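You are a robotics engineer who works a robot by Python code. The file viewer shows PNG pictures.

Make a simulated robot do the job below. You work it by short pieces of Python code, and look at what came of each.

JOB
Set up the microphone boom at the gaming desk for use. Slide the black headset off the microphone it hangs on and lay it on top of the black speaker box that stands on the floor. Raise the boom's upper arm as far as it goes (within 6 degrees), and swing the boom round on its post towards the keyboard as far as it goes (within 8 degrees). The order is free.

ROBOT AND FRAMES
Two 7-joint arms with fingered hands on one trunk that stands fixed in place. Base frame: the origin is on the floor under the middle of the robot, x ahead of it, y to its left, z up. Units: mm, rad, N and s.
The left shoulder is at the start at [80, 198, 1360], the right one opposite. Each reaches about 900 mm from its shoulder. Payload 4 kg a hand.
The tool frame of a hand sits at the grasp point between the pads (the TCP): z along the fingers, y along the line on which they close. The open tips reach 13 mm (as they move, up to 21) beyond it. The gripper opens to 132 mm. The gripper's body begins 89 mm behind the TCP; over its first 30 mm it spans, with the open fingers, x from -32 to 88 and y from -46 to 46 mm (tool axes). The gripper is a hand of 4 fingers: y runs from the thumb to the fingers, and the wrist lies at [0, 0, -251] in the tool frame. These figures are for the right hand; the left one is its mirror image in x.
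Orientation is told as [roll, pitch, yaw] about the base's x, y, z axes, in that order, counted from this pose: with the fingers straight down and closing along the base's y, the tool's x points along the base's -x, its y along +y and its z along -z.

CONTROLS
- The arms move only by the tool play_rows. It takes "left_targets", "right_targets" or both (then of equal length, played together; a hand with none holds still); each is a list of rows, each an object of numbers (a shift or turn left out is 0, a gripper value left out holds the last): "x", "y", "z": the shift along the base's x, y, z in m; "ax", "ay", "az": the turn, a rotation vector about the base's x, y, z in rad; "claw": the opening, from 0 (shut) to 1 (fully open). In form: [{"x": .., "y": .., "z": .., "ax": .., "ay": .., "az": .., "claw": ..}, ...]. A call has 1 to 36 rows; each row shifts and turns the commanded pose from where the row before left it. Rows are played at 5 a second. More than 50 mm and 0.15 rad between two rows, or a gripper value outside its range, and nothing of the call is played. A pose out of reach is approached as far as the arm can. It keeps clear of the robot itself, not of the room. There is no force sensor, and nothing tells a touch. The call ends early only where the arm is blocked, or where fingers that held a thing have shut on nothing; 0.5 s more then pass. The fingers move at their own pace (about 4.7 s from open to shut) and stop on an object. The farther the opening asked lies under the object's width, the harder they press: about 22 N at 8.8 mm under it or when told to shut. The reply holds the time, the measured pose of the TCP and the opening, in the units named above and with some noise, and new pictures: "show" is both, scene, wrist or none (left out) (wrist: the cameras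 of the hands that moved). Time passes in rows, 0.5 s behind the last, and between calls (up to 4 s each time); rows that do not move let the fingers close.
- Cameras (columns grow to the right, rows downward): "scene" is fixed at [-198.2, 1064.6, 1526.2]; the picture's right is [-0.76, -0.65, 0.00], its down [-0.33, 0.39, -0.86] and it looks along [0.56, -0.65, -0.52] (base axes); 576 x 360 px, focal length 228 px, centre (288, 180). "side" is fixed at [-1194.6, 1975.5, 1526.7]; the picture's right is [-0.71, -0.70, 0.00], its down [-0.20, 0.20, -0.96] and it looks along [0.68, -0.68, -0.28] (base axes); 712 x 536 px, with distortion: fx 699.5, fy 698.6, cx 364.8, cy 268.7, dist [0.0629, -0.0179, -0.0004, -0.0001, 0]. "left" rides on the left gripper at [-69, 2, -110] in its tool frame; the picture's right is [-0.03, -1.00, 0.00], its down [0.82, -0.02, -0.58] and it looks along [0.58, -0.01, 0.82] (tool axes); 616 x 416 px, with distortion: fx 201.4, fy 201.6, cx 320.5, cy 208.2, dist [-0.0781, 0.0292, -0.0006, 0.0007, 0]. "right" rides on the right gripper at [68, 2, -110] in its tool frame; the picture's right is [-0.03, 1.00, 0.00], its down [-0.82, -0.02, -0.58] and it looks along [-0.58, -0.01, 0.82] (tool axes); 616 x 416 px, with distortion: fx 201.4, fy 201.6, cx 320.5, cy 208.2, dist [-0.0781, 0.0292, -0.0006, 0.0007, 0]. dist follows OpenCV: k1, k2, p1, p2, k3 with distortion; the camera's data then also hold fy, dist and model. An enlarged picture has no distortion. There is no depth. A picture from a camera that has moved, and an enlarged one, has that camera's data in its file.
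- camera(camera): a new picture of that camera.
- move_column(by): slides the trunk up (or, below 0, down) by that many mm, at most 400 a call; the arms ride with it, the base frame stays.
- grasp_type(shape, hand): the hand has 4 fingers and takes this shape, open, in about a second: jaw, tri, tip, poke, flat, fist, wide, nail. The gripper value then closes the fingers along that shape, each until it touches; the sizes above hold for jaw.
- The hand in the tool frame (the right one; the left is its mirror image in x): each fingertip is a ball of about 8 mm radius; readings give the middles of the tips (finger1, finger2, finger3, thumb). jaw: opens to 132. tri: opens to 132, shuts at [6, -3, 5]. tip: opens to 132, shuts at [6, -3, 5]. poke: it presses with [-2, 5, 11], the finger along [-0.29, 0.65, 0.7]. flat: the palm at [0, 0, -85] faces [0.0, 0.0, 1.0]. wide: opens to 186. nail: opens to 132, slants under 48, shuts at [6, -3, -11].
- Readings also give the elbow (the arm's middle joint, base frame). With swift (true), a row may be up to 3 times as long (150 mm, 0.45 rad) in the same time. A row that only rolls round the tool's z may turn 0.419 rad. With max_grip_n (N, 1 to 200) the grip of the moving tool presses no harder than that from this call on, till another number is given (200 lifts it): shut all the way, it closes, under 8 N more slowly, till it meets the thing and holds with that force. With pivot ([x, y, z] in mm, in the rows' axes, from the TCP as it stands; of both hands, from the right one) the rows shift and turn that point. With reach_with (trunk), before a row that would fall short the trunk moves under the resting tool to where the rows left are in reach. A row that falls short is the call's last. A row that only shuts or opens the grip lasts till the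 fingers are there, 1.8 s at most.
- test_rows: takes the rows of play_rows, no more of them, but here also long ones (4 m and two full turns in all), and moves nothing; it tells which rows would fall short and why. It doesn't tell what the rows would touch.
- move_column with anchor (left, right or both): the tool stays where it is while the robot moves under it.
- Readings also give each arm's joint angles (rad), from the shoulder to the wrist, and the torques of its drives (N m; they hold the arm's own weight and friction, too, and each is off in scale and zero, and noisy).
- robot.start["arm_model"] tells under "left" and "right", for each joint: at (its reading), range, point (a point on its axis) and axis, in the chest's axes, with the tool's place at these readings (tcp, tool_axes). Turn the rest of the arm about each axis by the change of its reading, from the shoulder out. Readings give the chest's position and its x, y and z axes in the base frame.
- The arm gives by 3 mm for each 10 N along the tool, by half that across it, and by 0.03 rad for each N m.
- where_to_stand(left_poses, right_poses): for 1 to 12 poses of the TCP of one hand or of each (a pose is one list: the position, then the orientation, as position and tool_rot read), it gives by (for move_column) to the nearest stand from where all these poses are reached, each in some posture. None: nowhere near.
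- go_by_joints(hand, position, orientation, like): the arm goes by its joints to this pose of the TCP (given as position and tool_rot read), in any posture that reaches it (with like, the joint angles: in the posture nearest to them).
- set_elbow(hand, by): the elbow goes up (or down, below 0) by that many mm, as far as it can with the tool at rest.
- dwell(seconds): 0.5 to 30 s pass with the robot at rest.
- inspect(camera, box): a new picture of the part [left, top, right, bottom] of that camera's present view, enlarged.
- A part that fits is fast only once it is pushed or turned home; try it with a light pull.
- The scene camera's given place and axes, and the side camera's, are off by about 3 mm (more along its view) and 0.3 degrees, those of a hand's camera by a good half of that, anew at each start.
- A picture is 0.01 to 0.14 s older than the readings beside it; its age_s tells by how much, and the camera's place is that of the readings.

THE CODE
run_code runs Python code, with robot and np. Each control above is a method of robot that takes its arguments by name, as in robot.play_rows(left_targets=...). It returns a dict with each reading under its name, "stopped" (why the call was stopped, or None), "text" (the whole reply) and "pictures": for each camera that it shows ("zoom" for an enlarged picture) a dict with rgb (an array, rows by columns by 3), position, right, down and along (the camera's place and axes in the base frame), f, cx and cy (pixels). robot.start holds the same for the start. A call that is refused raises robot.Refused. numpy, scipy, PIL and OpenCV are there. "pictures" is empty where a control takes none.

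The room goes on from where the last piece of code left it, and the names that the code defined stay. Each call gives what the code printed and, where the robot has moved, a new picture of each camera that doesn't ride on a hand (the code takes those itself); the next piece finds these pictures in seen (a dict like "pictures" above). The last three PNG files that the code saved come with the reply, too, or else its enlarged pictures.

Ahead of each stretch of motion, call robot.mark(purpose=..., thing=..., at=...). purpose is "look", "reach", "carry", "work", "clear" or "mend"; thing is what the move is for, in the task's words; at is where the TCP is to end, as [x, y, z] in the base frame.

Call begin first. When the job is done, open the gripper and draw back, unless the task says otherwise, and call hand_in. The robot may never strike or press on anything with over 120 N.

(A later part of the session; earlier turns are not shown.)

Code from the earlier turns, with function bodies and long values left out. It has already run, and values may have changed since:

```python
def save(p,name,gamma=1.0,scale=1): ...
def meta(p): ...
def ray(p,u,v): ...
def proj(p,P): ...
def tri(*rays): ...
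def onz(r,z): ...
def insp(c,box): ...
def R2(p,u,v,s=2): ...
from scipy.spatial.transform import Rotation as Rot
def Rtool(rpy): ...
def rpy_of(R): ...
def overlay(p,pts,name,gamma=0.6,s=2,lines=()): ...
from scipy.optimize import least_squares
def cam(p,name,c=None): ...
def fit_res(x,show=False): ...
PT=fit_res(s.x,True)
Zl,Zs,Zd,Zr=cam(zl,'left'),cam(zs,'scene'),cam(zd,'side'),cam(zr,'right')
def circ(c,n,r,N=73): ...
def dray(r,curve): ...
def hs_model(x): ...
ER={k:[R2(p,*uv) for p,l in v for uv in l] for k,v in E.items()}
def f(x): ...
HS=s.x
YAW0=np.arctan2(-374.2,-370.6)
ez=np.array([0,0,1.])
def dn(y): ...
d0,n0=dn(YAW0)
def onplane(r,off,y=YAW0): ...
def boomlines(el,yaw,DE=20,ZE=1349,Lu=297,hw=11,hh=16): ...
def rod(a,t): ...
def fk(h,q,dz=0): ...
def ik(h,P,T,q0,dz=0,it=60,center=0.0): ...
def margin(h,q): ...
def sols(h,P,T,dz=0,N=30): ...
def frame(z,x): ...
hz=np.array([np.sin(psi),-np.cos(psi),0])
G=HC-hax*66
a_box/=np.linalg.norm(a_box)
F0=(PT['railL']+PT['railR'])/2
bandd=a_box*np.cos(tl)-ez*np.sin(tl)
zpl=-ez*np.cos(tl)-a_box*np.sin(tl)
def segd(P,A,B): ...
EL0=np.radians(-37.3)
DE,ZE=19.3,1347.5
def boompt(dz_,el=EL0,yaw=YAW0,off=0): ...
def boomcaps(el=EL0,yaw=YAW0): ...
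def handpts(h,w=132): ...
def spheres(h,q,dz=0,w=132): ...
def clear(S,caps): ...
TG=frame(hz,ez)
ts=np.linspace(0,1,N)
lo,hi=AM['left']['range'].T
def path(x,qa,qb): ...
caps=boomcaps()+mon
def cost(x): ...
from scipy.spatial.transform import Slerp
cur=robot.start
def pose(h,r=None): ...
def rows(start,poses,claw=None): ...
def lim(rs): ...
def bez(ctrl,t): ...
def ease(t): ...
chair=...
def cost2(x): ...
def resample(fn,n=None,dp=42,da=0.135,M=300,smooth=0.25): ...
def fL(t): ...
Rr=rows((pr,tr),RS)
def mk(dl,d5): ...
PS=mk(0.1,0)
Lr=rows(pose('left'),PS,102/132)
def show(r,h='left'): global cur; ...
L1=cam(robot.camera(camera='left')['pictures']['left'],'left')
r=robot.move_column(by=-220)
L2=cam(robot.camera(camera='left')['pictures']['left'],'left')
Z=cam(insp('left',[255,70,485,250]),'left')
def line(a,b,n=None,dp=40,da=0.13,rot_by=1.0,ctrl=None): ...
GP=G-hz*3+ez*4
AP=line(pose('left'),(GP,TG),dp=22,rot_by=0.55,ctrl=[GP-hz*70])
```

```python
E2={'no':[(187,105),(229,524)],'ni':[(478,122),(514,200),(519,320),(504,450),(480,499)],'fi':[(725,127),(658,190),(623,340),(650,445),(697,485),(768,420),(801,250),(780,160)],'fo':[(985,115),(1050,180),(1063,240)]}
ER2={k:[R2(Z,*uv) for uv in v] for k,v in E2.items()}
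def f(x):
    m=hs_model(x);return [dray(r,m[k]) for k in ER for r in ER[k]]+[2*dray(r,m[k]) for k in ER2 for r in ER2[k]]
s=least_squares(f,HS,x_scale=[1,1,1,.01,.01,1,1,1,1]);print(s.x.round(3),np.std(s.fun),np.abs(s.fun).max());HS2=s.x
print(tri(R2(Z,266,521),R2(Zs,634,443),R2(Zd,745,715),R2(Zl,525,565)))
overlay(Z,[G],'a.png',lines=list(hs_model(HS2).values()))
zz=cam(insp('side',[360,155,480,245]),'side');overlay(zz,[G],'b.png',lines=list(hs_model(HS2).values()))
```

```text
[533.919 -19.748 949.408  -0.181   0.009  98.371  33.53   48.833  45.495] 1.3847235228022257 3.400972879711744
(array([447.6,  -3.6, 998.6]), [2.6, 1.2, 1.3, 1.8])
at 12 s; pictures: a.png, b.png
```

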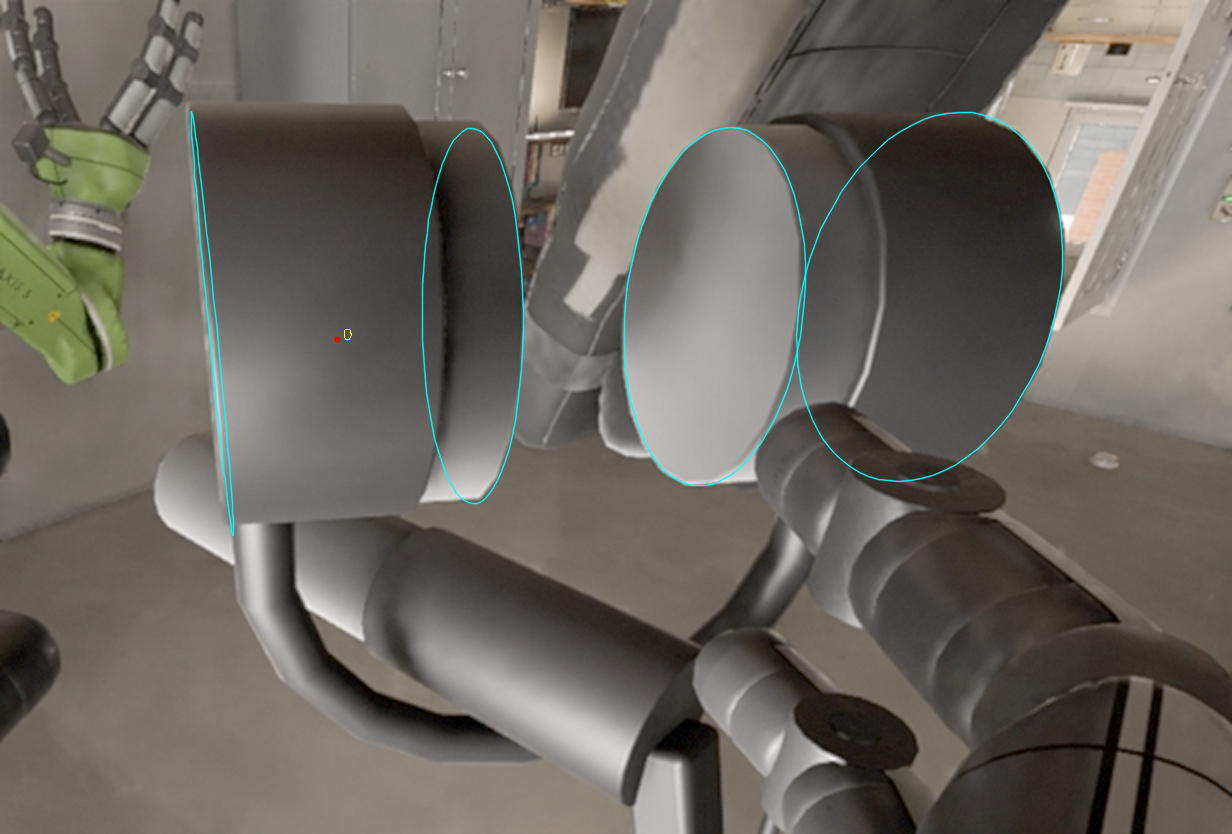

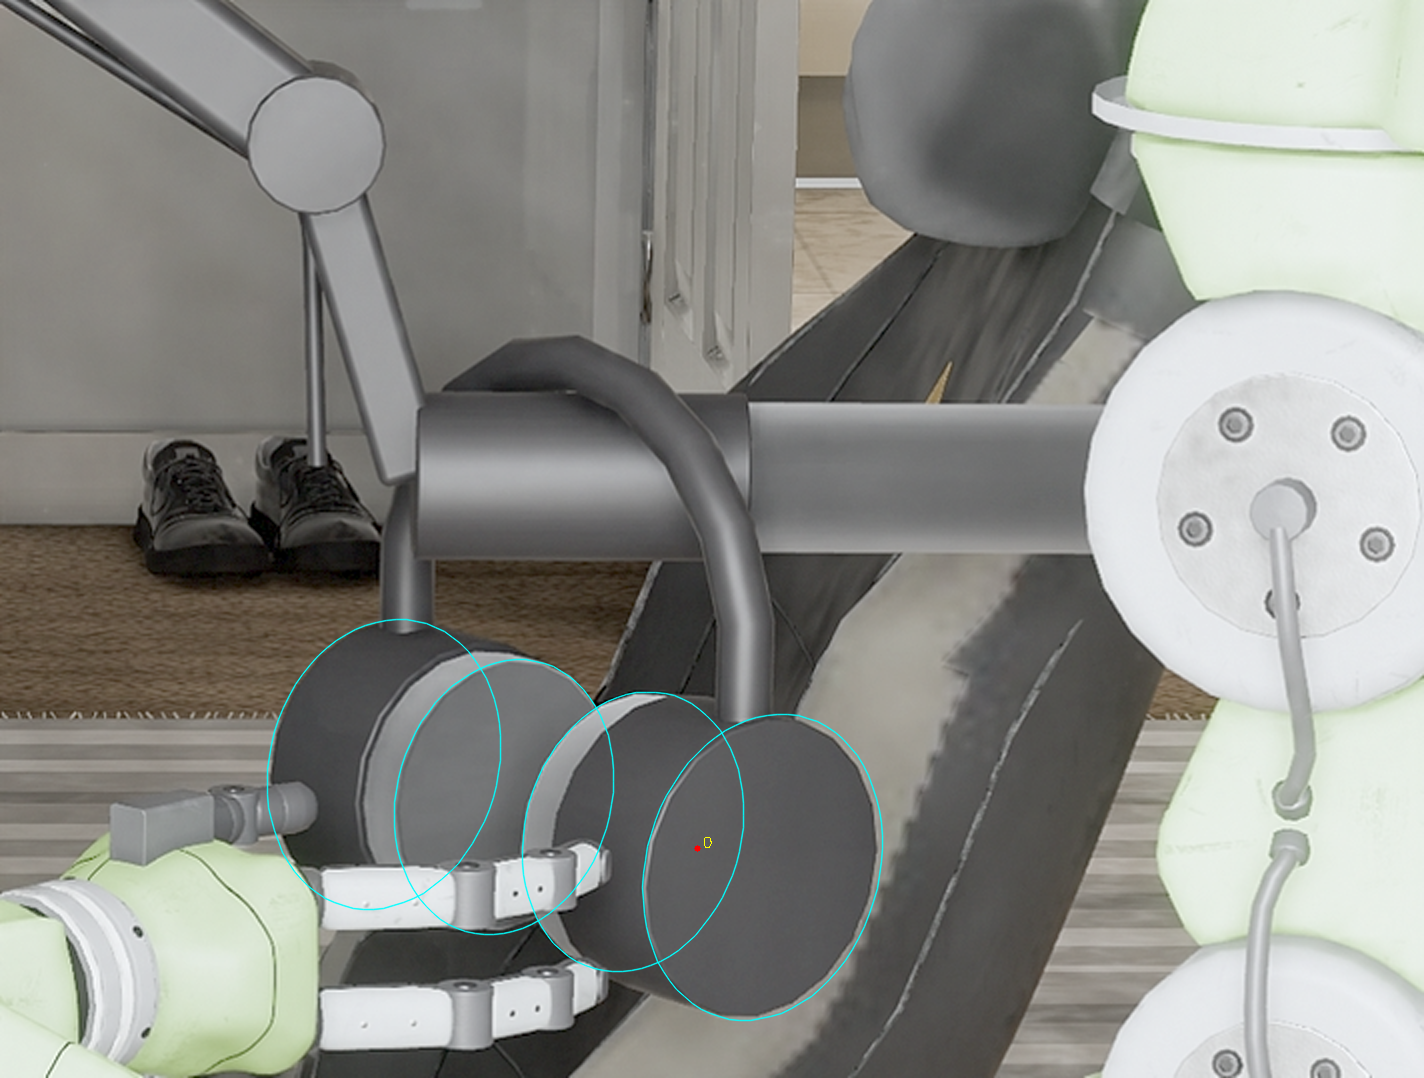

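```python
HC=np.array([533.7,-19.7,950]);psi=-0.178;hax=np.array([np.cos(psi),np.sin(psi),0]);hz=np.array([np.sin(psi),-np.cos(psi),0])
G=HC-hax*66;TG=frame(hz,ez);GP=G-hz*3+ez*4
AP=line(pose('left'),(GP,TG),dp=22,rot_by=0.55,ctrl=[GP-hz*70])
rs=rows(pose('left'),AP,[102/132]*(len(AP)-2)+[90/132]*2);print(lim(rs))
robot.mark(purpose='reach',thing='black headset',at=GP.tolist())
r=robot.play_rows(left_targets=rs+[{'claw':0.0}]);show(r);print(GP)
L3=cam(robot.camera(camera='left')['pictures']['left'],'left');overlay(L3,[G],'a.png',lines=list(hs_model(HS2).values()))
zz=cam(insp('side',[360,155,480,245]),'side');overlay(zz,[G],'b.png',lines=list(hs_model(HS2).values()))
```

```text
(np.float64(19.9), np.float64(0.067), 7)
t 15.8 stop None [471.5, -4.8, 952.2] [-1.585, 1.57, -0.194] w 59.7 
 q [0.105, 0.037, 0.654, 1.276, 2.536, -2.318, -1.881] 
 tq [1.31, 11.32, 12.57, 7.08, 0.95, 0.63, 0.07] 
 tips [[-17.8, 36.9, 4.8], [18.2, 36.3, 5.4], [18.0, -37.8, 4.8], [-17.7, -37.6, 4.7]] chest [2.4, -1.2, 1142.6]
[469.274  -5.061 954.   ]
at 16 s; pictures: scene, side, a.png, b.png
```

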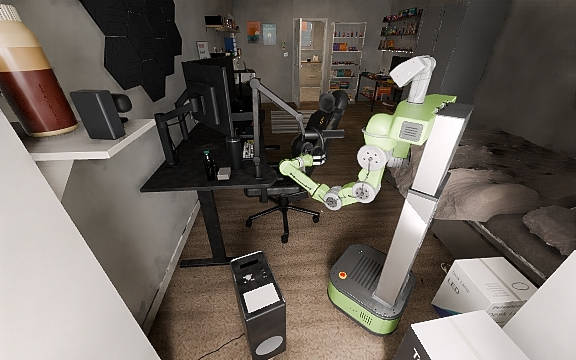

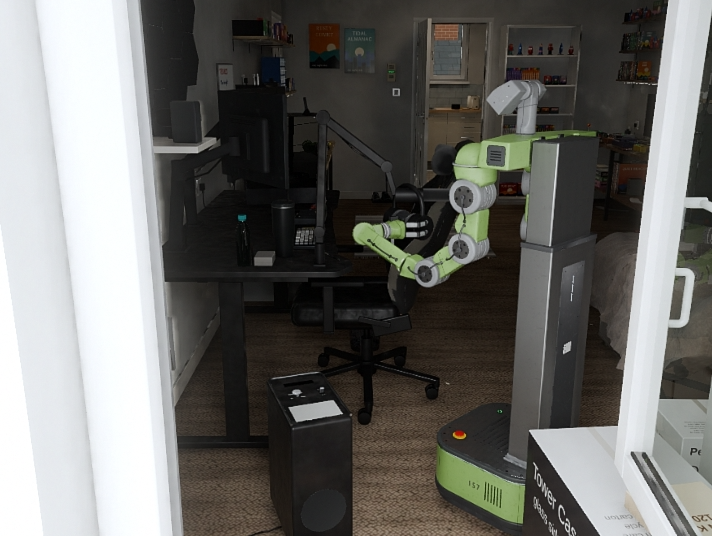

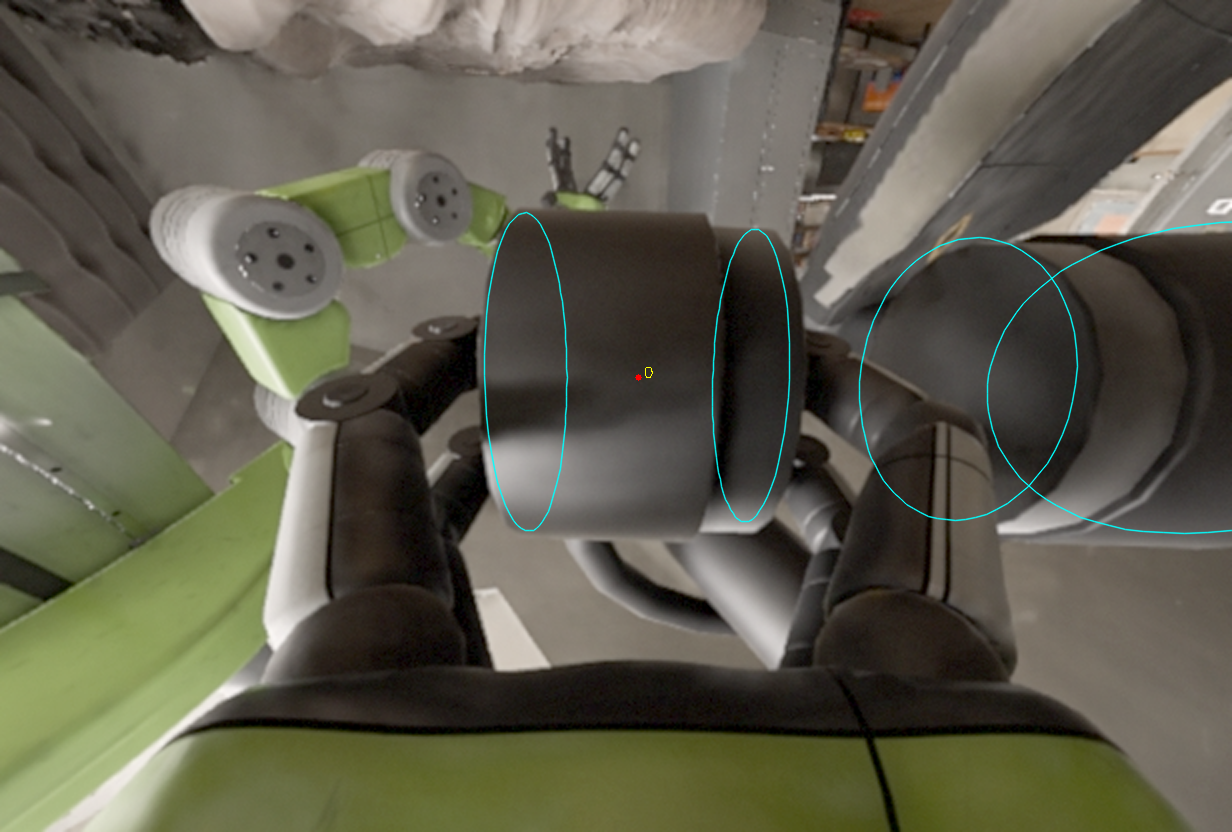

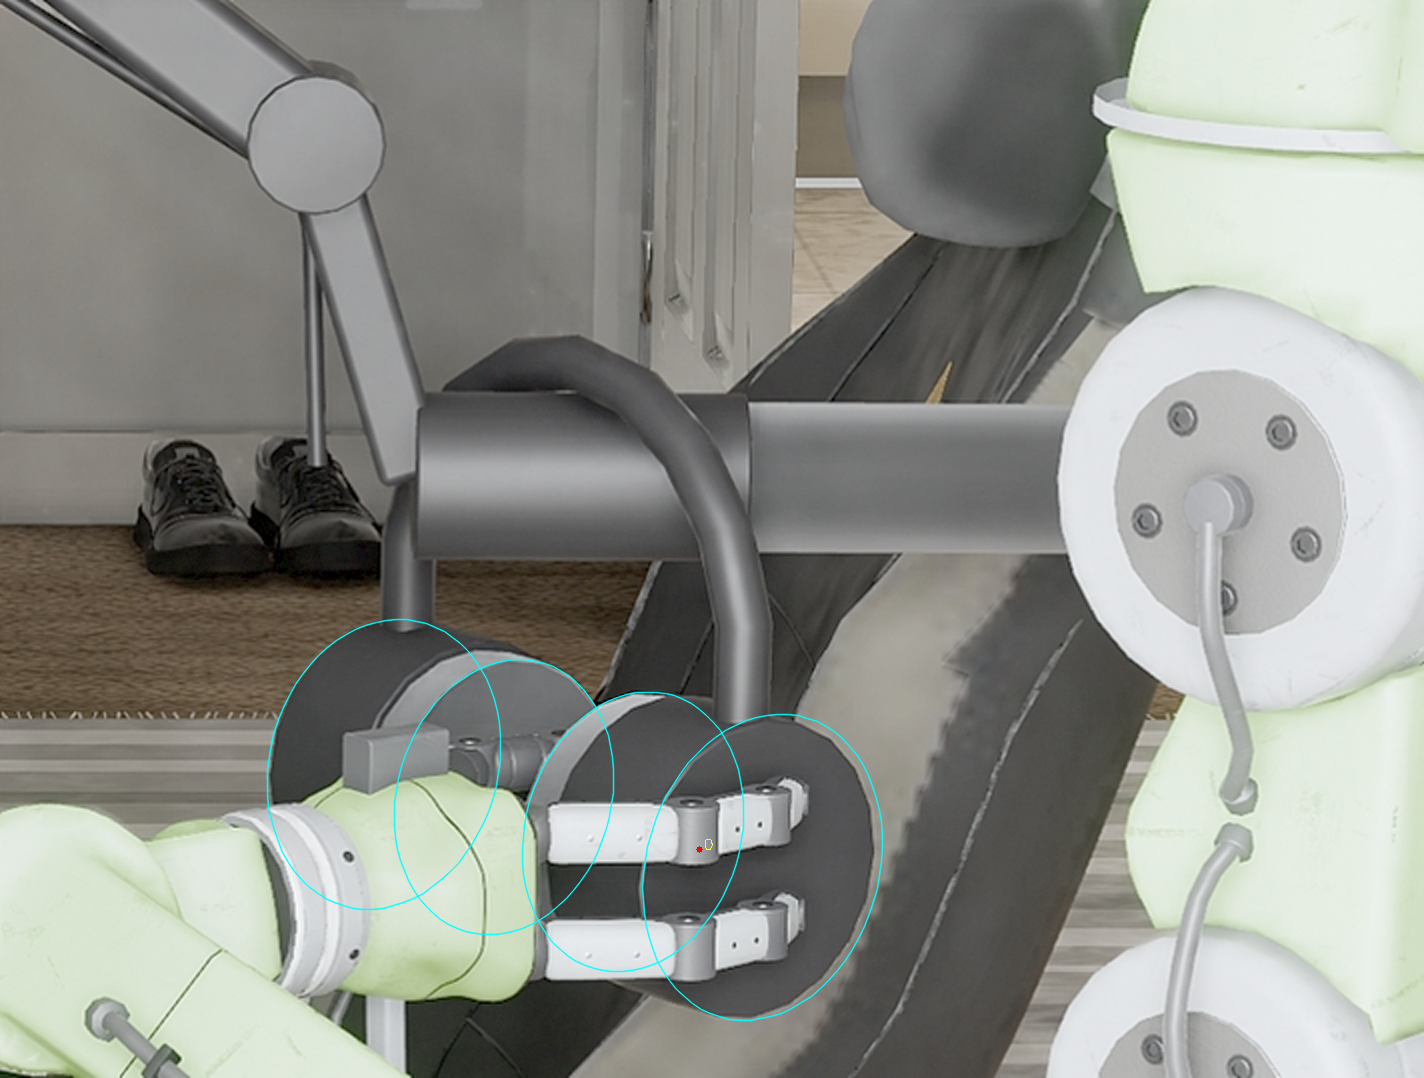

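```python
Pg,Tg=pose('left')
# headset in tool frame: x up along band, y: -hax, z along fingers
cin=Tg.T@(HC+hax*1.5-Pg);print(cin)
def hs_spheres(P,T,c=None):
    c=cin if c is None else c
    S=[[*(c+[0,y,0]),55] for y in(-75,-55,55,75)]+[[*(c+[57+87*np.sin(a),87*np.cos(a),0]),9] for a in np.linspace(0,np.pi,15)]
    S=np.array(S);return np.c_[P+S[:,:3]@T.T,S[:,3]]
C0=Pg+Tg@cin
def fs(t):
    s_=235*t;B=rod(ez,-0.3*ease(min(1,t*1.2)));T=B@Tg
    return C0+d0*s_+ez*16-T@cin,T
SL=[(Pg+ez*8+d0*1,Tg),(Pg+ez*15+d0*6,Tg)]+[fs(t) for t in np.r_[np.linspace(.09,.96,9),1]]
q=np.array(cur['left_joint angles']);DZ=-217
qR=np.array(cur['right_joint angles']);SR=spheres('right',qR,DZ);rcaps=[(s_[:3],s_[:3]+ez*.1,s_[3]) for s_ in SR]
for P,T in SL:
    q,e=ik('left',P,T,q,DZ,center=.05);H=hs_spheres(P,T);print(P.round(),q.round(2),round(e,3),clear(spheres('left',q,DZ,60),caps).min().round(),clear(H,caps).min().round(),clear(H,rcaps).min().round(),clear(H,chair).min().round())
qs=q
print(lim(rows((Pg,Tg),SL)),robot.test_rows(left_targets=rows((Pg,Tg),SL))['text'])
TP=frame(zpl,bandd);CP=F0+a_box*112+ez*54
PP=CP-TP@cin;ABOVE=PP+ez*75
A=SL[-1]
sl=Slerp([0,1],Rot.from_matrix([A[1],TP]))
def fc(t): return bez([A[0],A[0]+[-10,-10,-210],[380,30,720],[400,500,760],ABOVE],t),sl(ease(t)).as_matrix()
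CR=resample(fc,dp=46,da=.13)
for P,T in CR:
    q,e=ik('left',P,T,q,DZ,center=.05);H=hs_spheres(P,T);print(P.round(),q.round(2),round(e,3),fk('left',q,DZ)[2][5].round(),clear(spheres('left',q,DZ,60),caps).min().round(),clear(H,caps).min().round(),clear(H,rcaps).min().round(),clear(H,chair).min().round(),(H[:,0]+H[:,3]).max().round())
print(len(CR),robot.test_rows(left_targets=rows((Pg,Tg),SL[::2]+CR))['text'])
```

```text
[ -2.252 -65.36    3.534]
[471.  -6. 960.] [ 0.1   0.04  0.66  1.28  2.53 -2.31 -1.87] 0.0 49.0 6.0 285.0 187.0
[467.  -9. 967.] [ 0.09  0.03  0.67  1.3   2.52 -2.29 -1.86] 0.0 43.0 13.0 280.0 186.0
[457. -19. 968.] [ 0.07 -0.    0.68  1.34  2.51 -2.27 -1.86] 0.0 42.0 14.0 266.0 175.0
[439. -35. 968.] [ 0.03 -0.04  0.69  1.38  2.5  -2.25 -1.86] 0.0 42.0 14.0 244.0 157.0
[422. -50. 968.] [-0.02 -0.05  0.7   1.4   2.5  -2.26 -1.85] 0.0 42.0 14.0 222.0 140.0
[406. -65. 968.] [-0.06 -0.06  0.7   1.41  2.52 -2.28 -1.83] 0.0 42.0 14.0 201.0 125.0
[389. -80. 968.] [-0.11 -0.07  0.7   1.41  2.53 -2.29 -1.82] 0.0 42.0 15.0 180.0 113.0
[373. -95. 968.] [-0.16 -0.07  0.7   1.42  2.53 -2.28 -1.82] 0.0 42.0 15.0 160.0 105.0
[ 356. -111.  968.] [-0.22 -0.09  0.7   1.44  2.5  -2.25 -1.84] 0.0 42.0 15.0 139.0 102.0
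[ 338. -129.  968.] [-0.27 -0.12  0.7   1.48  2.44 -2.19 -1.87] 0.0 43.0 17.0 117.0 103.0
[ 320. -147.  968.] [-0.33 -0.16  0.71  1.53  2.36 -2.1  -1.91] 0.0 43.0 27.0 95.0 108.0
[ 313. -154.  968.] [-0.35 -0.17  0.71  1.55  2.33 -2.07 -1.93] 0.0 44.0 33.0 86.0 111.0
(np.float64(25.6), np.float64(0.057), 12) every row is in reach
left fingertips at the last pose, as now bent (base frame): [[276.0, -141.0, 951.0], [276.0, -141.0, 987.0], [342.0, -176.0, 987.0], [342.0, -176.0, 951.0]]
[ 313. -154.  946.] [-0.35 -0.18  0.67  1.53  2.32 -2.07 -1.98] 0.0 [428.  69. 947.] 64.0 20.0 86.0 103.0 491.0
[ 314. -148.  903.] [-0.34 -0.21  0.62  1.51  2.3  -2.09 -2.05] 0.0 [424.  78. 910.] 106.0 14.0 98.0 95.0 493.0
[ 317. -131.  863.] [-0.29 -0.25  0.6   1.51  2.25 -2.13 -2.04] 0.0 [419.  98. 885.] 148.0 36.0 122.0 104.0 499.0
[ 323. -105.  832.] [-0.22 -0.3   0.6   1.53  2.21 -2.2  -1.98] 0.0 [412. 126. 875.] 180.0 67.0 148.0 130.0 507.0
[329. -78. 811.] [-0.14 -0.34  0.62  1.55  2.19 -2.28 -1.88] 0.0 [406. 152. 875.] 199.0 95.0 173.0 154.0 515.0
[335. -49. 795.] [-0.06 -0.38  0.65  1.57  2.17 -2.38 -1.77] 0.0 [401. 178. 881.] 212.0 120.0 197.0 175.0 521.0
[340. -18. 782.] [ 0.01 -0.42  0.7   1.57  2.18 -2.49 -1.64] 0.0 [397. 202. 889.] 224.0 144.0 222.0 200.0 526.0
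[345.  14. 772.] [ 0.09 -0.46  0.77  1.56  2.2  -2.63 -1.51] 0.0 [393. 226. 899.] 235.0 167.0 247.0 227.0 530.0
[350.  48. 763.] [ 0.16 -0.51  0.88  1.5   2.22 -2.77 -1.38] 0.0 [391. 248. 910.] 246.0 189.0 273.0 257.0 532.0
[355.  83. 755.] [ 0.22 -0.63  1.13  1.34  2.15 -2.82 -1.38] 0.0 [390. 268. 921.] 257.0 212.0 301.0 289.0 534.0
[359. 119. 749.] [ 0.29 -0.71  1.33  1.18  2.02 -2.82 -1.43] 0.0 [390. 289. 932.] 268.0 235.0 330.0 324.0 536.0
[362. 157. 743.] [ 0.34 -0.74  1.44  1.08  1.91 -2.83 -1.45] 0.0 [391. 308. 941.] 280.0 229.0 360.0 362.0 541.0
[365. 197. 737.] [ 0.39 -0.73  1.51  1.    1.79 -2.83 -1.47] 0.0 [393. 328. 949.] 293.0 217.0 393.0 403.0 545.0
[368. 237. 731.] [ 0.44 -0.69  1.54  0.92  1.65 -2.81 -1.51] 0.0 [396. 348. 955.] 303.0 213.0 427.0 446.0 548.0
[370. 280. 725.] [ 0.49 -0.62  1.51  0.89  1.54 -2.82 -1.52] 0.0 [400. 368. 958.] 296.0 219.0 463.0 493.0 549.0
[371. 324. 718.] [ 0.53 -0.53  1.45  0.88  1.42 -2.8  -1.54] 0.0 [405. 389. 958.] 291.0 233.0 501.0 542.0 549.0
[371. 367. 710.] [ 0.58 -0.42  1.35  0.88  1.28 -2.77 -1.59] 0.0 [409. 411. 955.] 288.0 256.0 539.0 592.0 548.0
[369. 410. 702.] [ 0.62 -0.31  1.22  0.91  1.14 -2.71 -1.65] 0.0 [414. 434. 948.] 288.0 285.0 577.0 643.0 544.0
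[367. 452. 690.] [ 0.66 -0.19  1.07  0.94  0.98 -2.63 -1.74] 0.0 [417. 459. 937.] 294.0 321.0 616.0 694.0 539.0
[362. 494. 676.] [ 0.7  -0.07  0.9   0.96  0.81 -2.51 -1.84] 0.0 [418. 484. 921.] 305.0 361.0 655.0 744.0 532.0
[354. 532. 657.] [ 0.75  0.04  0.74  0.96  0.64 -2.37 -1.96] 0.0 [416. 510. 899.] 324.0 404.0 694.0 793.0 522.0
[342. 565. 630.] [ 0.8   0.13  0.6   0.93  0.49 -2.2  -2.08] 0.0 [408. 534. 870.] 353.0 447.0 729.0 838.0 509.0
[334. 576. 613.] [ 0.83  0.17  0.54  0.91  0.44 -2.11 -2.14] 0.0 [401. 545. 853.] 363.0 467.0 744.0 856.0 502.0
23 left hand would fall short: row 16, 17, 18, 19, 20, 21, 22, 23, 24, 25, 26, 27, 28, 29 (row 16: the arm would meet the robot's body; short by 9.0 mm and 0.035 rad; another posture of the arm reaches the last pose; with reach_with the robot looks for a place from which the rows are in reach)
left fingertips at the last pose, as now bent (base frame): [[299.0, 550.0, 614.0], [331.0, 535.0, 603.0], [363.0, 603.0, 603.0], [331.0, 618.0, 614.0]]
at 16 s; pictures: scene, side
```

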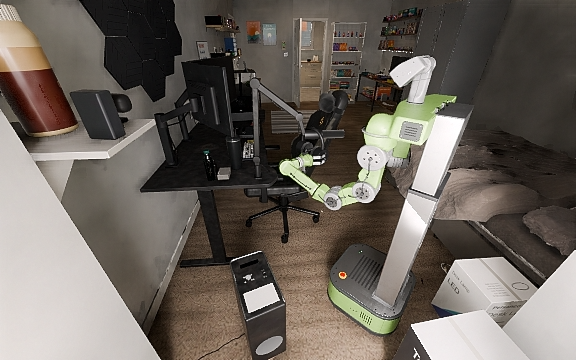

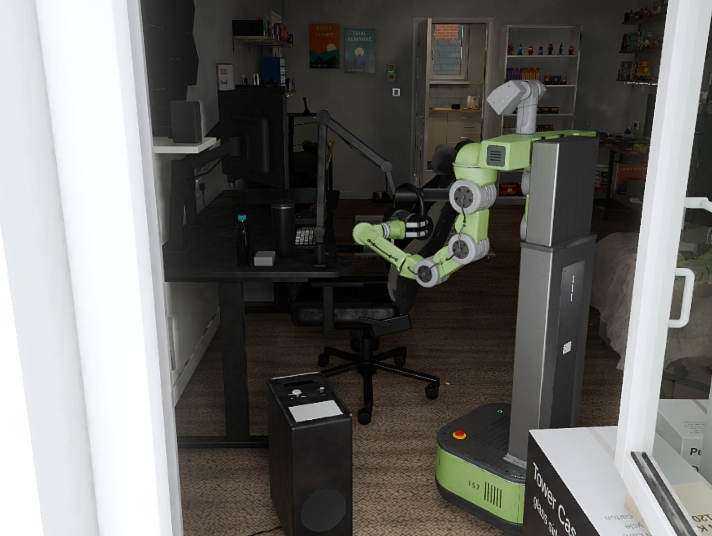

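```python
def fs(t):
    s_=248*t;B=rod(ez,-0.3*ease(min(1,t*1.2)));T=B@Tg
    return C0+d0*s_+ez*16-T@cin,T
SL=[(Pg+ez*8+d0*1,Tg),(Pg+ez*15+d0*6,Tg)]+[fs(t) for t in np.r_[np.linspace(.08,.96,10),1]]
robot.mark(purpose='carry',thing='black headset',at=SL[-1][0].tolist())
r=robot.play_rows(left_targets=rows((Pg,Tg),SL));show(r)
L4=cam(robot.camera(camera='left')['pictures']['left'],'left');overlay(L4,[],'a.png')
zz=cam(insp('side',[360,140,510,260]),'side');overlay(zz,[],'b.png')
```

```text
t 18.8 stop None [300.6, -165.0, 968.6] [2.649, 1.572, -2.539] w 59.6 
 q [-0.387, -0.206, 0.716, 1.576, 2.293, -2.026, -1.951] 
 tq [1.42, 9.37, 12.62, 7.8, 1.55, 1.13, -0.1] 
 tips [[-17.8, 36.9, 4.8], [18.2, 36.3, 5.4], [18.0, -37.8, 4.8], [-18.6, -38.2, 5.1]] chest [2.5, -2.2, 1142.7]
at 19 s; pictures: scene, side, a.png, b.png
```

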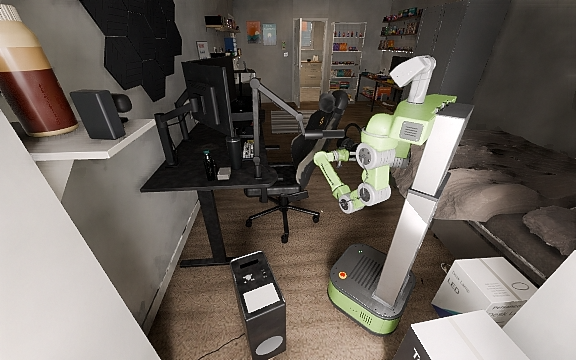

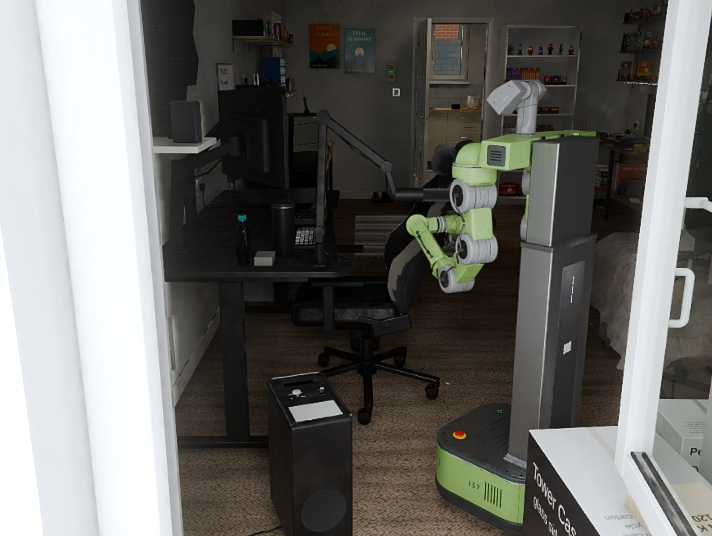

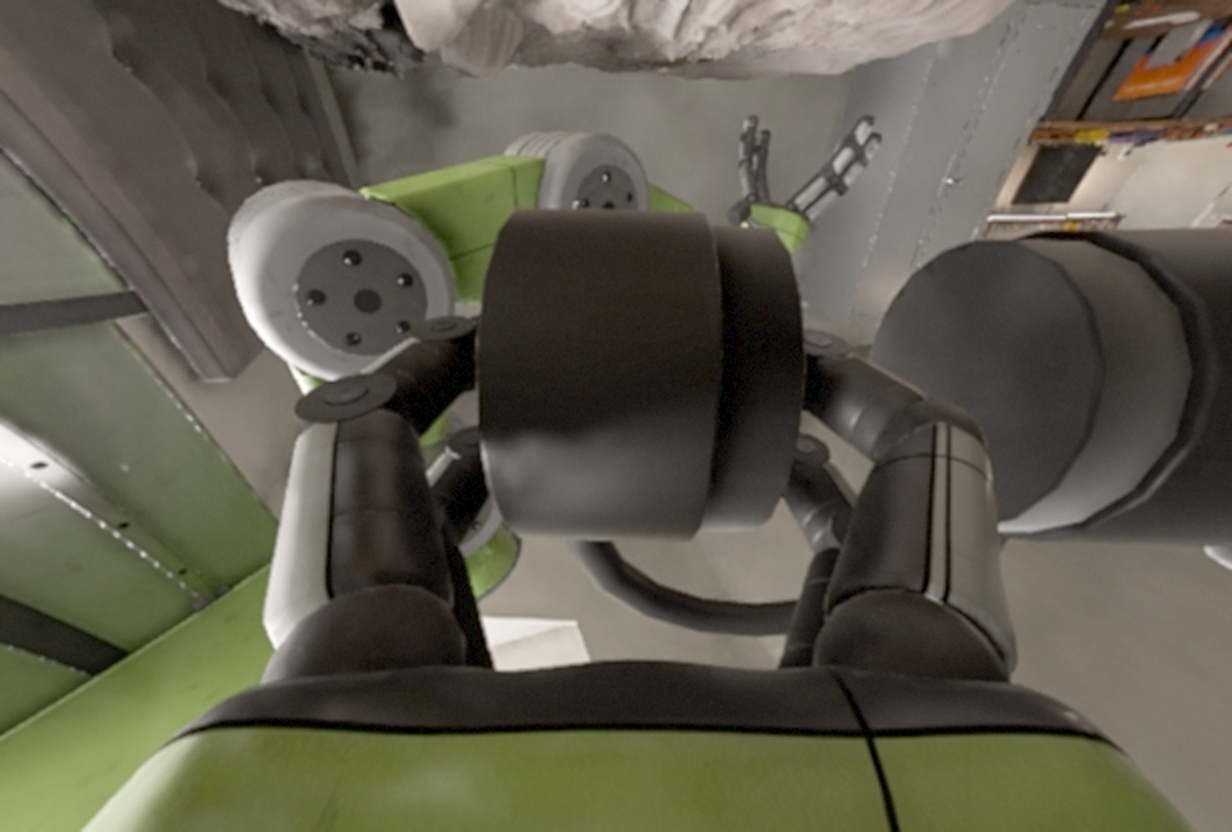

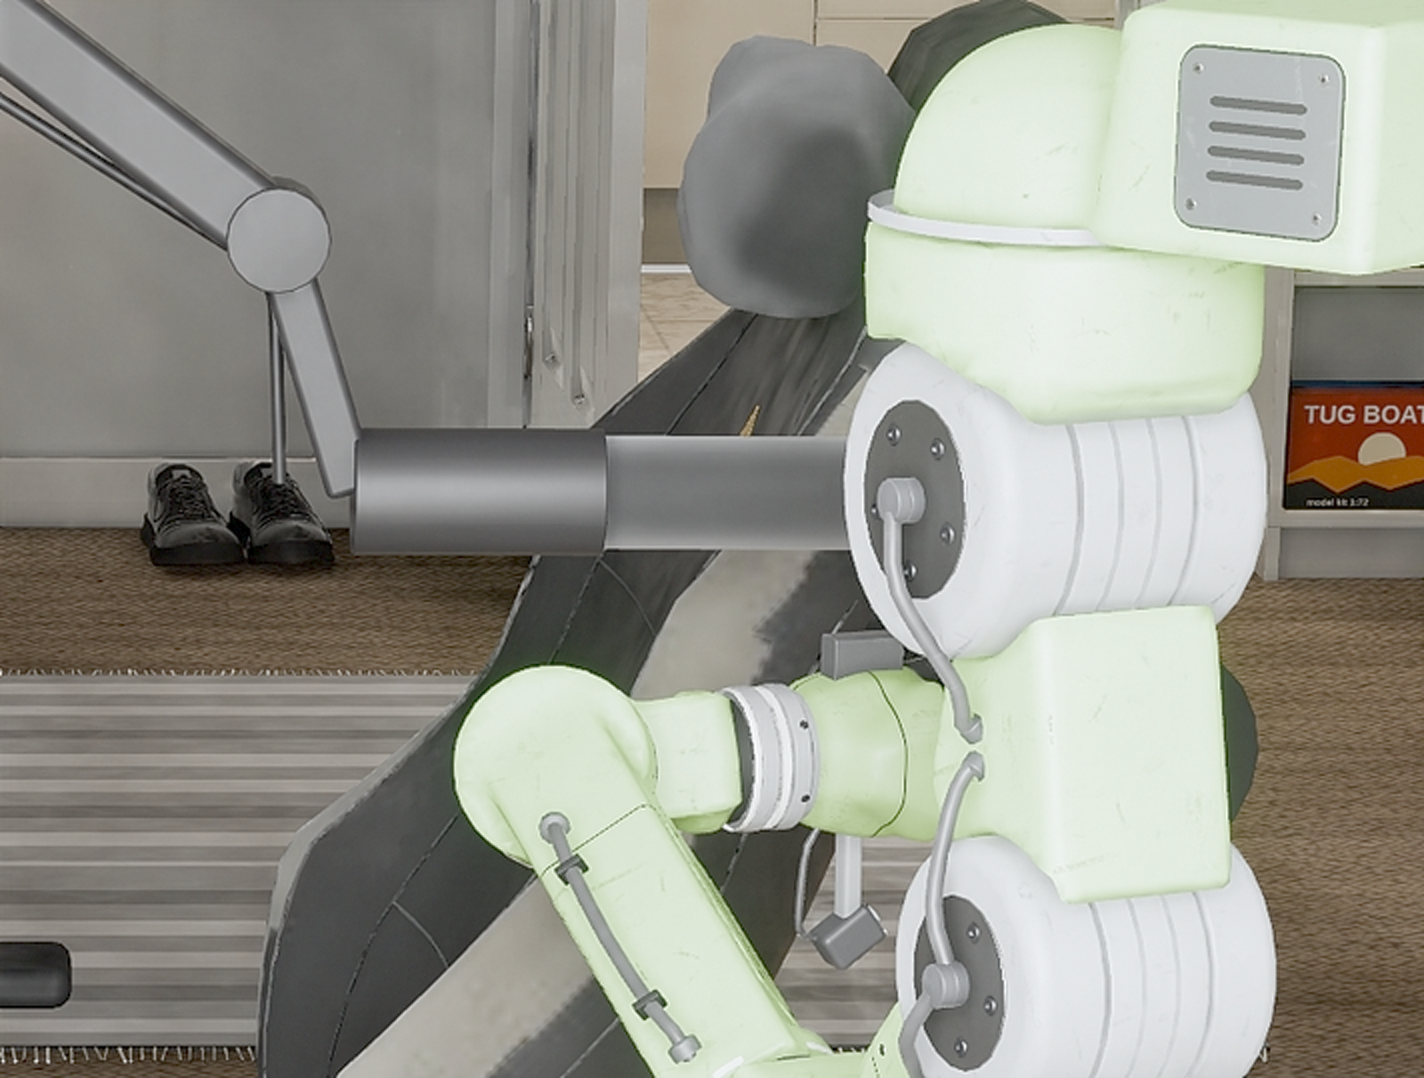

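```python
V=lambda *a:np.array(a,float)
desk=[(V(673,252,768),V(1197,776,768),18),(V(673,252,768),V(686,130,768),18),(V(686,130,768),V(845,57,768),18)]
chair2=chair+[(V(620,-300,880),V(740,-170,650),40),(V(740,-170,650),V(740,-150,400),60)]
capsC=caps+desk+chair2+rcaps[-13:]
qa=np.array(cur['left_joint angles']);offa=pose('left')[0]-fk('left',qa,DZ)[0];print(offa)
qb,e=ik('left',ABOVE,TP,[.83,.17,.54,.91,.44,-2.11,-2.14],DZ);print(qb,e)
def costC(x):
    Q=path(x,qa,qb);F=[fk('left',q,DZ) for q in Q];P=np.array([f[0] for f in F]);Wr=np.array([f[2][5] for f in F])
    c=np.array([clear(np.vstack([hs_spheres(f[0],f[1]),np.r_[f[2][5],60],np.r_[f[0]-f[1][:,2]*130,70]]),capsC).min() for f in F]);need=np.minimum(90,32+np.maximum(0,ts-.1)*300)
    return np.r_[np.diff(P,axis=0).ravel()/100,np.diff(Wr,axis=0).ravel()/150,np.diff(Q,axis=0).ravel(),np.maximum(0,need-c)/10,np.maximum(0,lo+.3-Q).ravel()*10,np.maximum(0,Q-hi+.3).ravel()*10,np.maximum(0,-0.21-Q[:,1])*20,np.maximum(0,np.minimum(390,360+ts*200)-np.linalg.norm(Wr[:,:2]-[80,198],axis=1))/20]
init=np.linspace(qa,qb,7)[1:-1];init[0:2,3]-=.5
s=least_squares(costC,init.ravel(),max_nfev=15);cC=np.vstack([qa,s.x.reshape(5,7),qb])
def fC(t):
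    P,T,_,_=fk('left',bez(cC,t),DZ);return P+offa*(1-t),Rot.from_matrix(T).as_matrix()
CR=resample(fC,dp=46,da=.13);q=qa
for P,T in CR:
    q,e=ik('left',P,T,q,DZ,center=.05);H=hs_spheres(P,T);print(P.round(),q.round(2),round(e,3),fk('left',q,DZ)[2][5].round(),clear(spheres('left',q,DZ,60),capsC).min().round(),clear(H,caps).min().round(),clear(H,rcaps).min().round(),clear(H,chair2+desk).min().round(),(H[:,2]-H[:,3]).min().round())
rs=rows(pose('left'),CR);print(lim(rs),robot.test_rows(left_targets=rs)['text'])
zz=cam(insp('scene',[295,110,385,166]),'scene');overlay(zz,hs_spheres(*pose('left'))[:,:3],'a.png')
```

```text
[-0.16  -3.168 -0.236]
[ 0.826  0.171  0.54   0.91   0.438 -2.11  -2.14 ] 1.266415393850106e-05
[ 306. -166.  956.] [-0.39 -0.19  0.71  1.55  2.26 -2.05 -1.91] 0.0 [422.  57. 967.] 56.0 41.0 74.0 106.0 893.0
[ 319. -162.  931.] [-0.38 -0.16  0.72  1.51  2.23 -2.14 -1.8 ] 0.0 [433.  59. 965.] 73.0 36.0 90.0 87.0 856.0
[ 335. -150.  907.] [-0.34 -0.15  0.73  1.47  2.21 -2.22 -1.69] 0.0 [444.  69. 963.] 77.0 34.0 114.0 79.0 820.0
[ 356. -128.  884.] [-0.28 -0.15  0.74  1.43  2.2  -2.31 -1.59] 0.0 [454.  91. 959.] 86.0 41.0 147.0 87.0 786.0
[ 377. -100.  861.] [-0.21 -0.16  0.75  1.41  2.18 -2.37 -1.52] 0.0 [462. 118. 951.] 102.0 64.0 183.0 101.0 754.0
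[396. -72. 836.] [-0.14 -0.17  0.76  1.38  2.14 -2.41 -1.47] 0.0 [466. 145. 943.] 121.0 96.0 217.0 117.0 723.0
[412. -43. 811.] [-0.08 -0.18  0.76  1.36  2.08 -2.45 -1.43] 0.0 [469. 169. 933.] 140.0 129.0 251.0 130.0 691.0
[425. -14. 783.] [-0.02 -0.19  0.76  1.33  2.01 -2.47 -1.41] 0.0 [471. 189. 923.] 160.0 165.0 285.0 124.0 660.0
[435.  17. 756.] [ 0.03 -0.19  0.76  1.31  1.93 -2.5  -1.39] 0.0 [472. 208. 914.] 174.0 202.0 319.0 104.0 631.0
[442.  51. 729.] [ 0.07 -0.19  0.75  1.29  1.83 -2.52 -1.38] 0.0 [472. 227. 906.] 164.0 204.0 353.0 101.0 604.0
[445.  88. 704.] [ 0.12 -0.19  0.75  1.27  1.73 -2.55 -1.39] 0.0 [471. 245. 899.] 157.0 196.0 387.0 93.0 583.0
[446. 129. 684.] [ 0.17 -0.18  0.74  1.27  1.64 -2.57 -1.42] 0.0 [468. 265. 894.] 154.0 189.0 420.0 90.0 569.0
[444. 171. 670.] [ 0.23 -0.18  0.72  1.27  1.54 -2.59 -1.47] 0.0 [463. 286. 892.] 154.0 181.0 452.0 96.0 562.0
[440. 215. 661.] [ 0.29 -0.18  0.71  1.29  1.45 -2.6  -1.55] 0.0 [455. 311. 893.] 161.0 179.0 483.0 104.0 561.0
[434. 259. 656.] [ 0.37 -0.17  0.69  1.32  1.37 -2.6  -1.64] 0.0 [444. 338. 894.] 175.0 184.0 512.0 108.0 564.0
[426. 303. 652.] [ 0.45 -0.16  0.66  1.35  1.29 -2.58 -1.74] 0.0 [431. 367. 895.] 196.0 197.0 541.0 114.0 568.0
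[416. 347. 648.] [ 0.53 -0.14  0.62  1.36  1.2  -2.55 -1.84] 0.0 [417. 396. 895.] 214.0 221.0 571.0 134.0 570.0
[404. 390. 642.] [ 0.61 -0.1   0.58  1.36  1.1  -2.5  -1.91] 0.0 [406. 426. 890.] 216.0 254.0 601.0 168.0 567.0
[389. 431. 633.] [ 0.68 -0.05  0.53  1.34  0.99 -2.44 -1.97] 0.0 [397. 454. 883.] 220.0 296.0 632.0 212.0 562.0
[372. 472. 623.] [ 0.74  0.02  0.47  1.29  0.87 -2.38 -2.01] 0.0 [392. 481. 873.] 225.0 345.0 663.0 261.0 554.0
[355. 512. 614.] [ 0.78  0.1   0.41  1.23  0.72 -2.31 -2.04] 0.0 [391. 507. 863.] 225.0 396.0 694.0 313.0 549.0
[339. 554. 611.] [ 0.82  0.21  0.34  1.15  0.56 -2.23 -2.08] 0.0 [396. 532. 855.] 225.0 445.0 727.0 362.0 550.0
[334. 576. 613.] [ 0.83  0.26  0.3   1.1   0.48 -2.18 -2.11] 0.0 [401. 545. 853.] 225.0 467.0 744.0 383.0 555.0
(np.float64(45.0), np.float64(0.127), 23) every row is in reach
left fingertips at the last pose, as now bent (base frame): [[303.0, 553.0, 614.0], [334.0, 538.0, 603.0], [366.0, 606.0, 603.0], [334.0, 621.0, 613.0]]
at 19 s; pictures: scene, side, a.png
```

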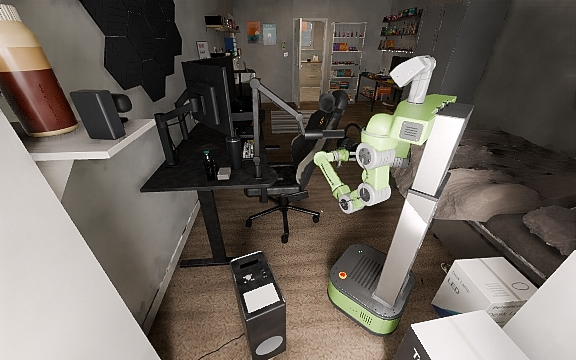

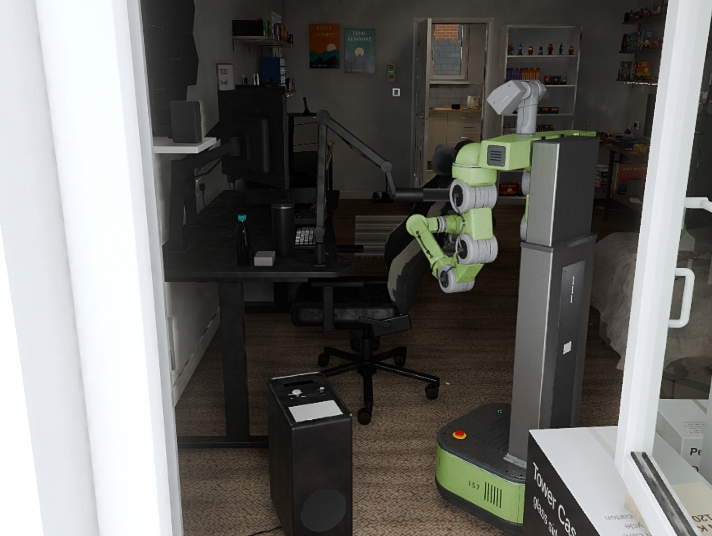

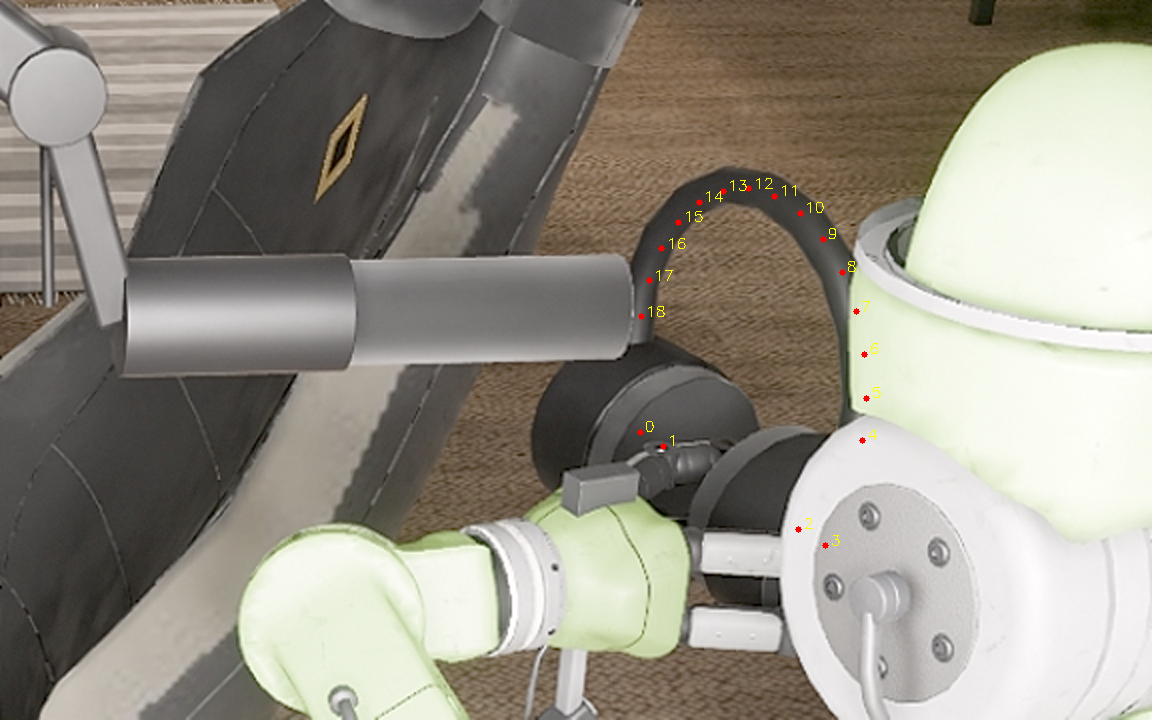

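```python
robot.mark(purpose='carry',thing='black headset',at=ABOVE.tolist())
r=robot.play_rows(left_targets=rs);show(r);print(ABOVE,rpy_of(TP))
def hs_lines(P,T,c=None):
    c=cin if c is None else c;C=P+T@c;y=T[:,1]
    return [circ(C+y*s_*97,y,48) for s_ in(1,-1)]+[circ(C+y*s_*34,y,45) for s_ in(1,-1)]+[np.array([C+T@[57+87*np.sin(a),87*np.cos(a),0] for a in np.linspace(0,np.pi,20)])]
bx=[PT[k] for k in['lab0','lab1','lab2','lab3','knob','switch','railL','railR','slot0','slot1']]
def look3():
    global La,Sa,Da
    La=cam(robot.camera(camera='left')['pictures']['left'],'left');Sa=cam(insp('scene',[205,235,325,320]),'scene');Da=cam(insp('side',[250,325,380,435]),'side')
    for p,n in((La,'a.png'),(Sa,'b.png'),(Da,'c.png')): overlay(p,bx,n,lines=hs_lines(*pose('left')))
look3()
```

```text
t 24.0 stop None [334.9, 578.3, 613.0] [0.02, -0.291, 2.701] w 59.6 
 q [0.836, 0.318, 0.225, 1.154, 0.527, -2.244, -2.089] 
 tq [0.34, 15.32, 12.98, 8.42, -0.55, -0.44, 0.17] 
 tips [[-17.8, 36.9, 4.8], [18.2, 36.3, 5.4], [18.0, -37.8, 4.8], [-18.3, -37.5, 4.9]] chest [2.9, -0.9, 1136.9]
[334.455 576.162 612.521] [ 0.    -0.297  2.702]
at 24 s; pictures: scene, side, a.png, b.png, c.png
```

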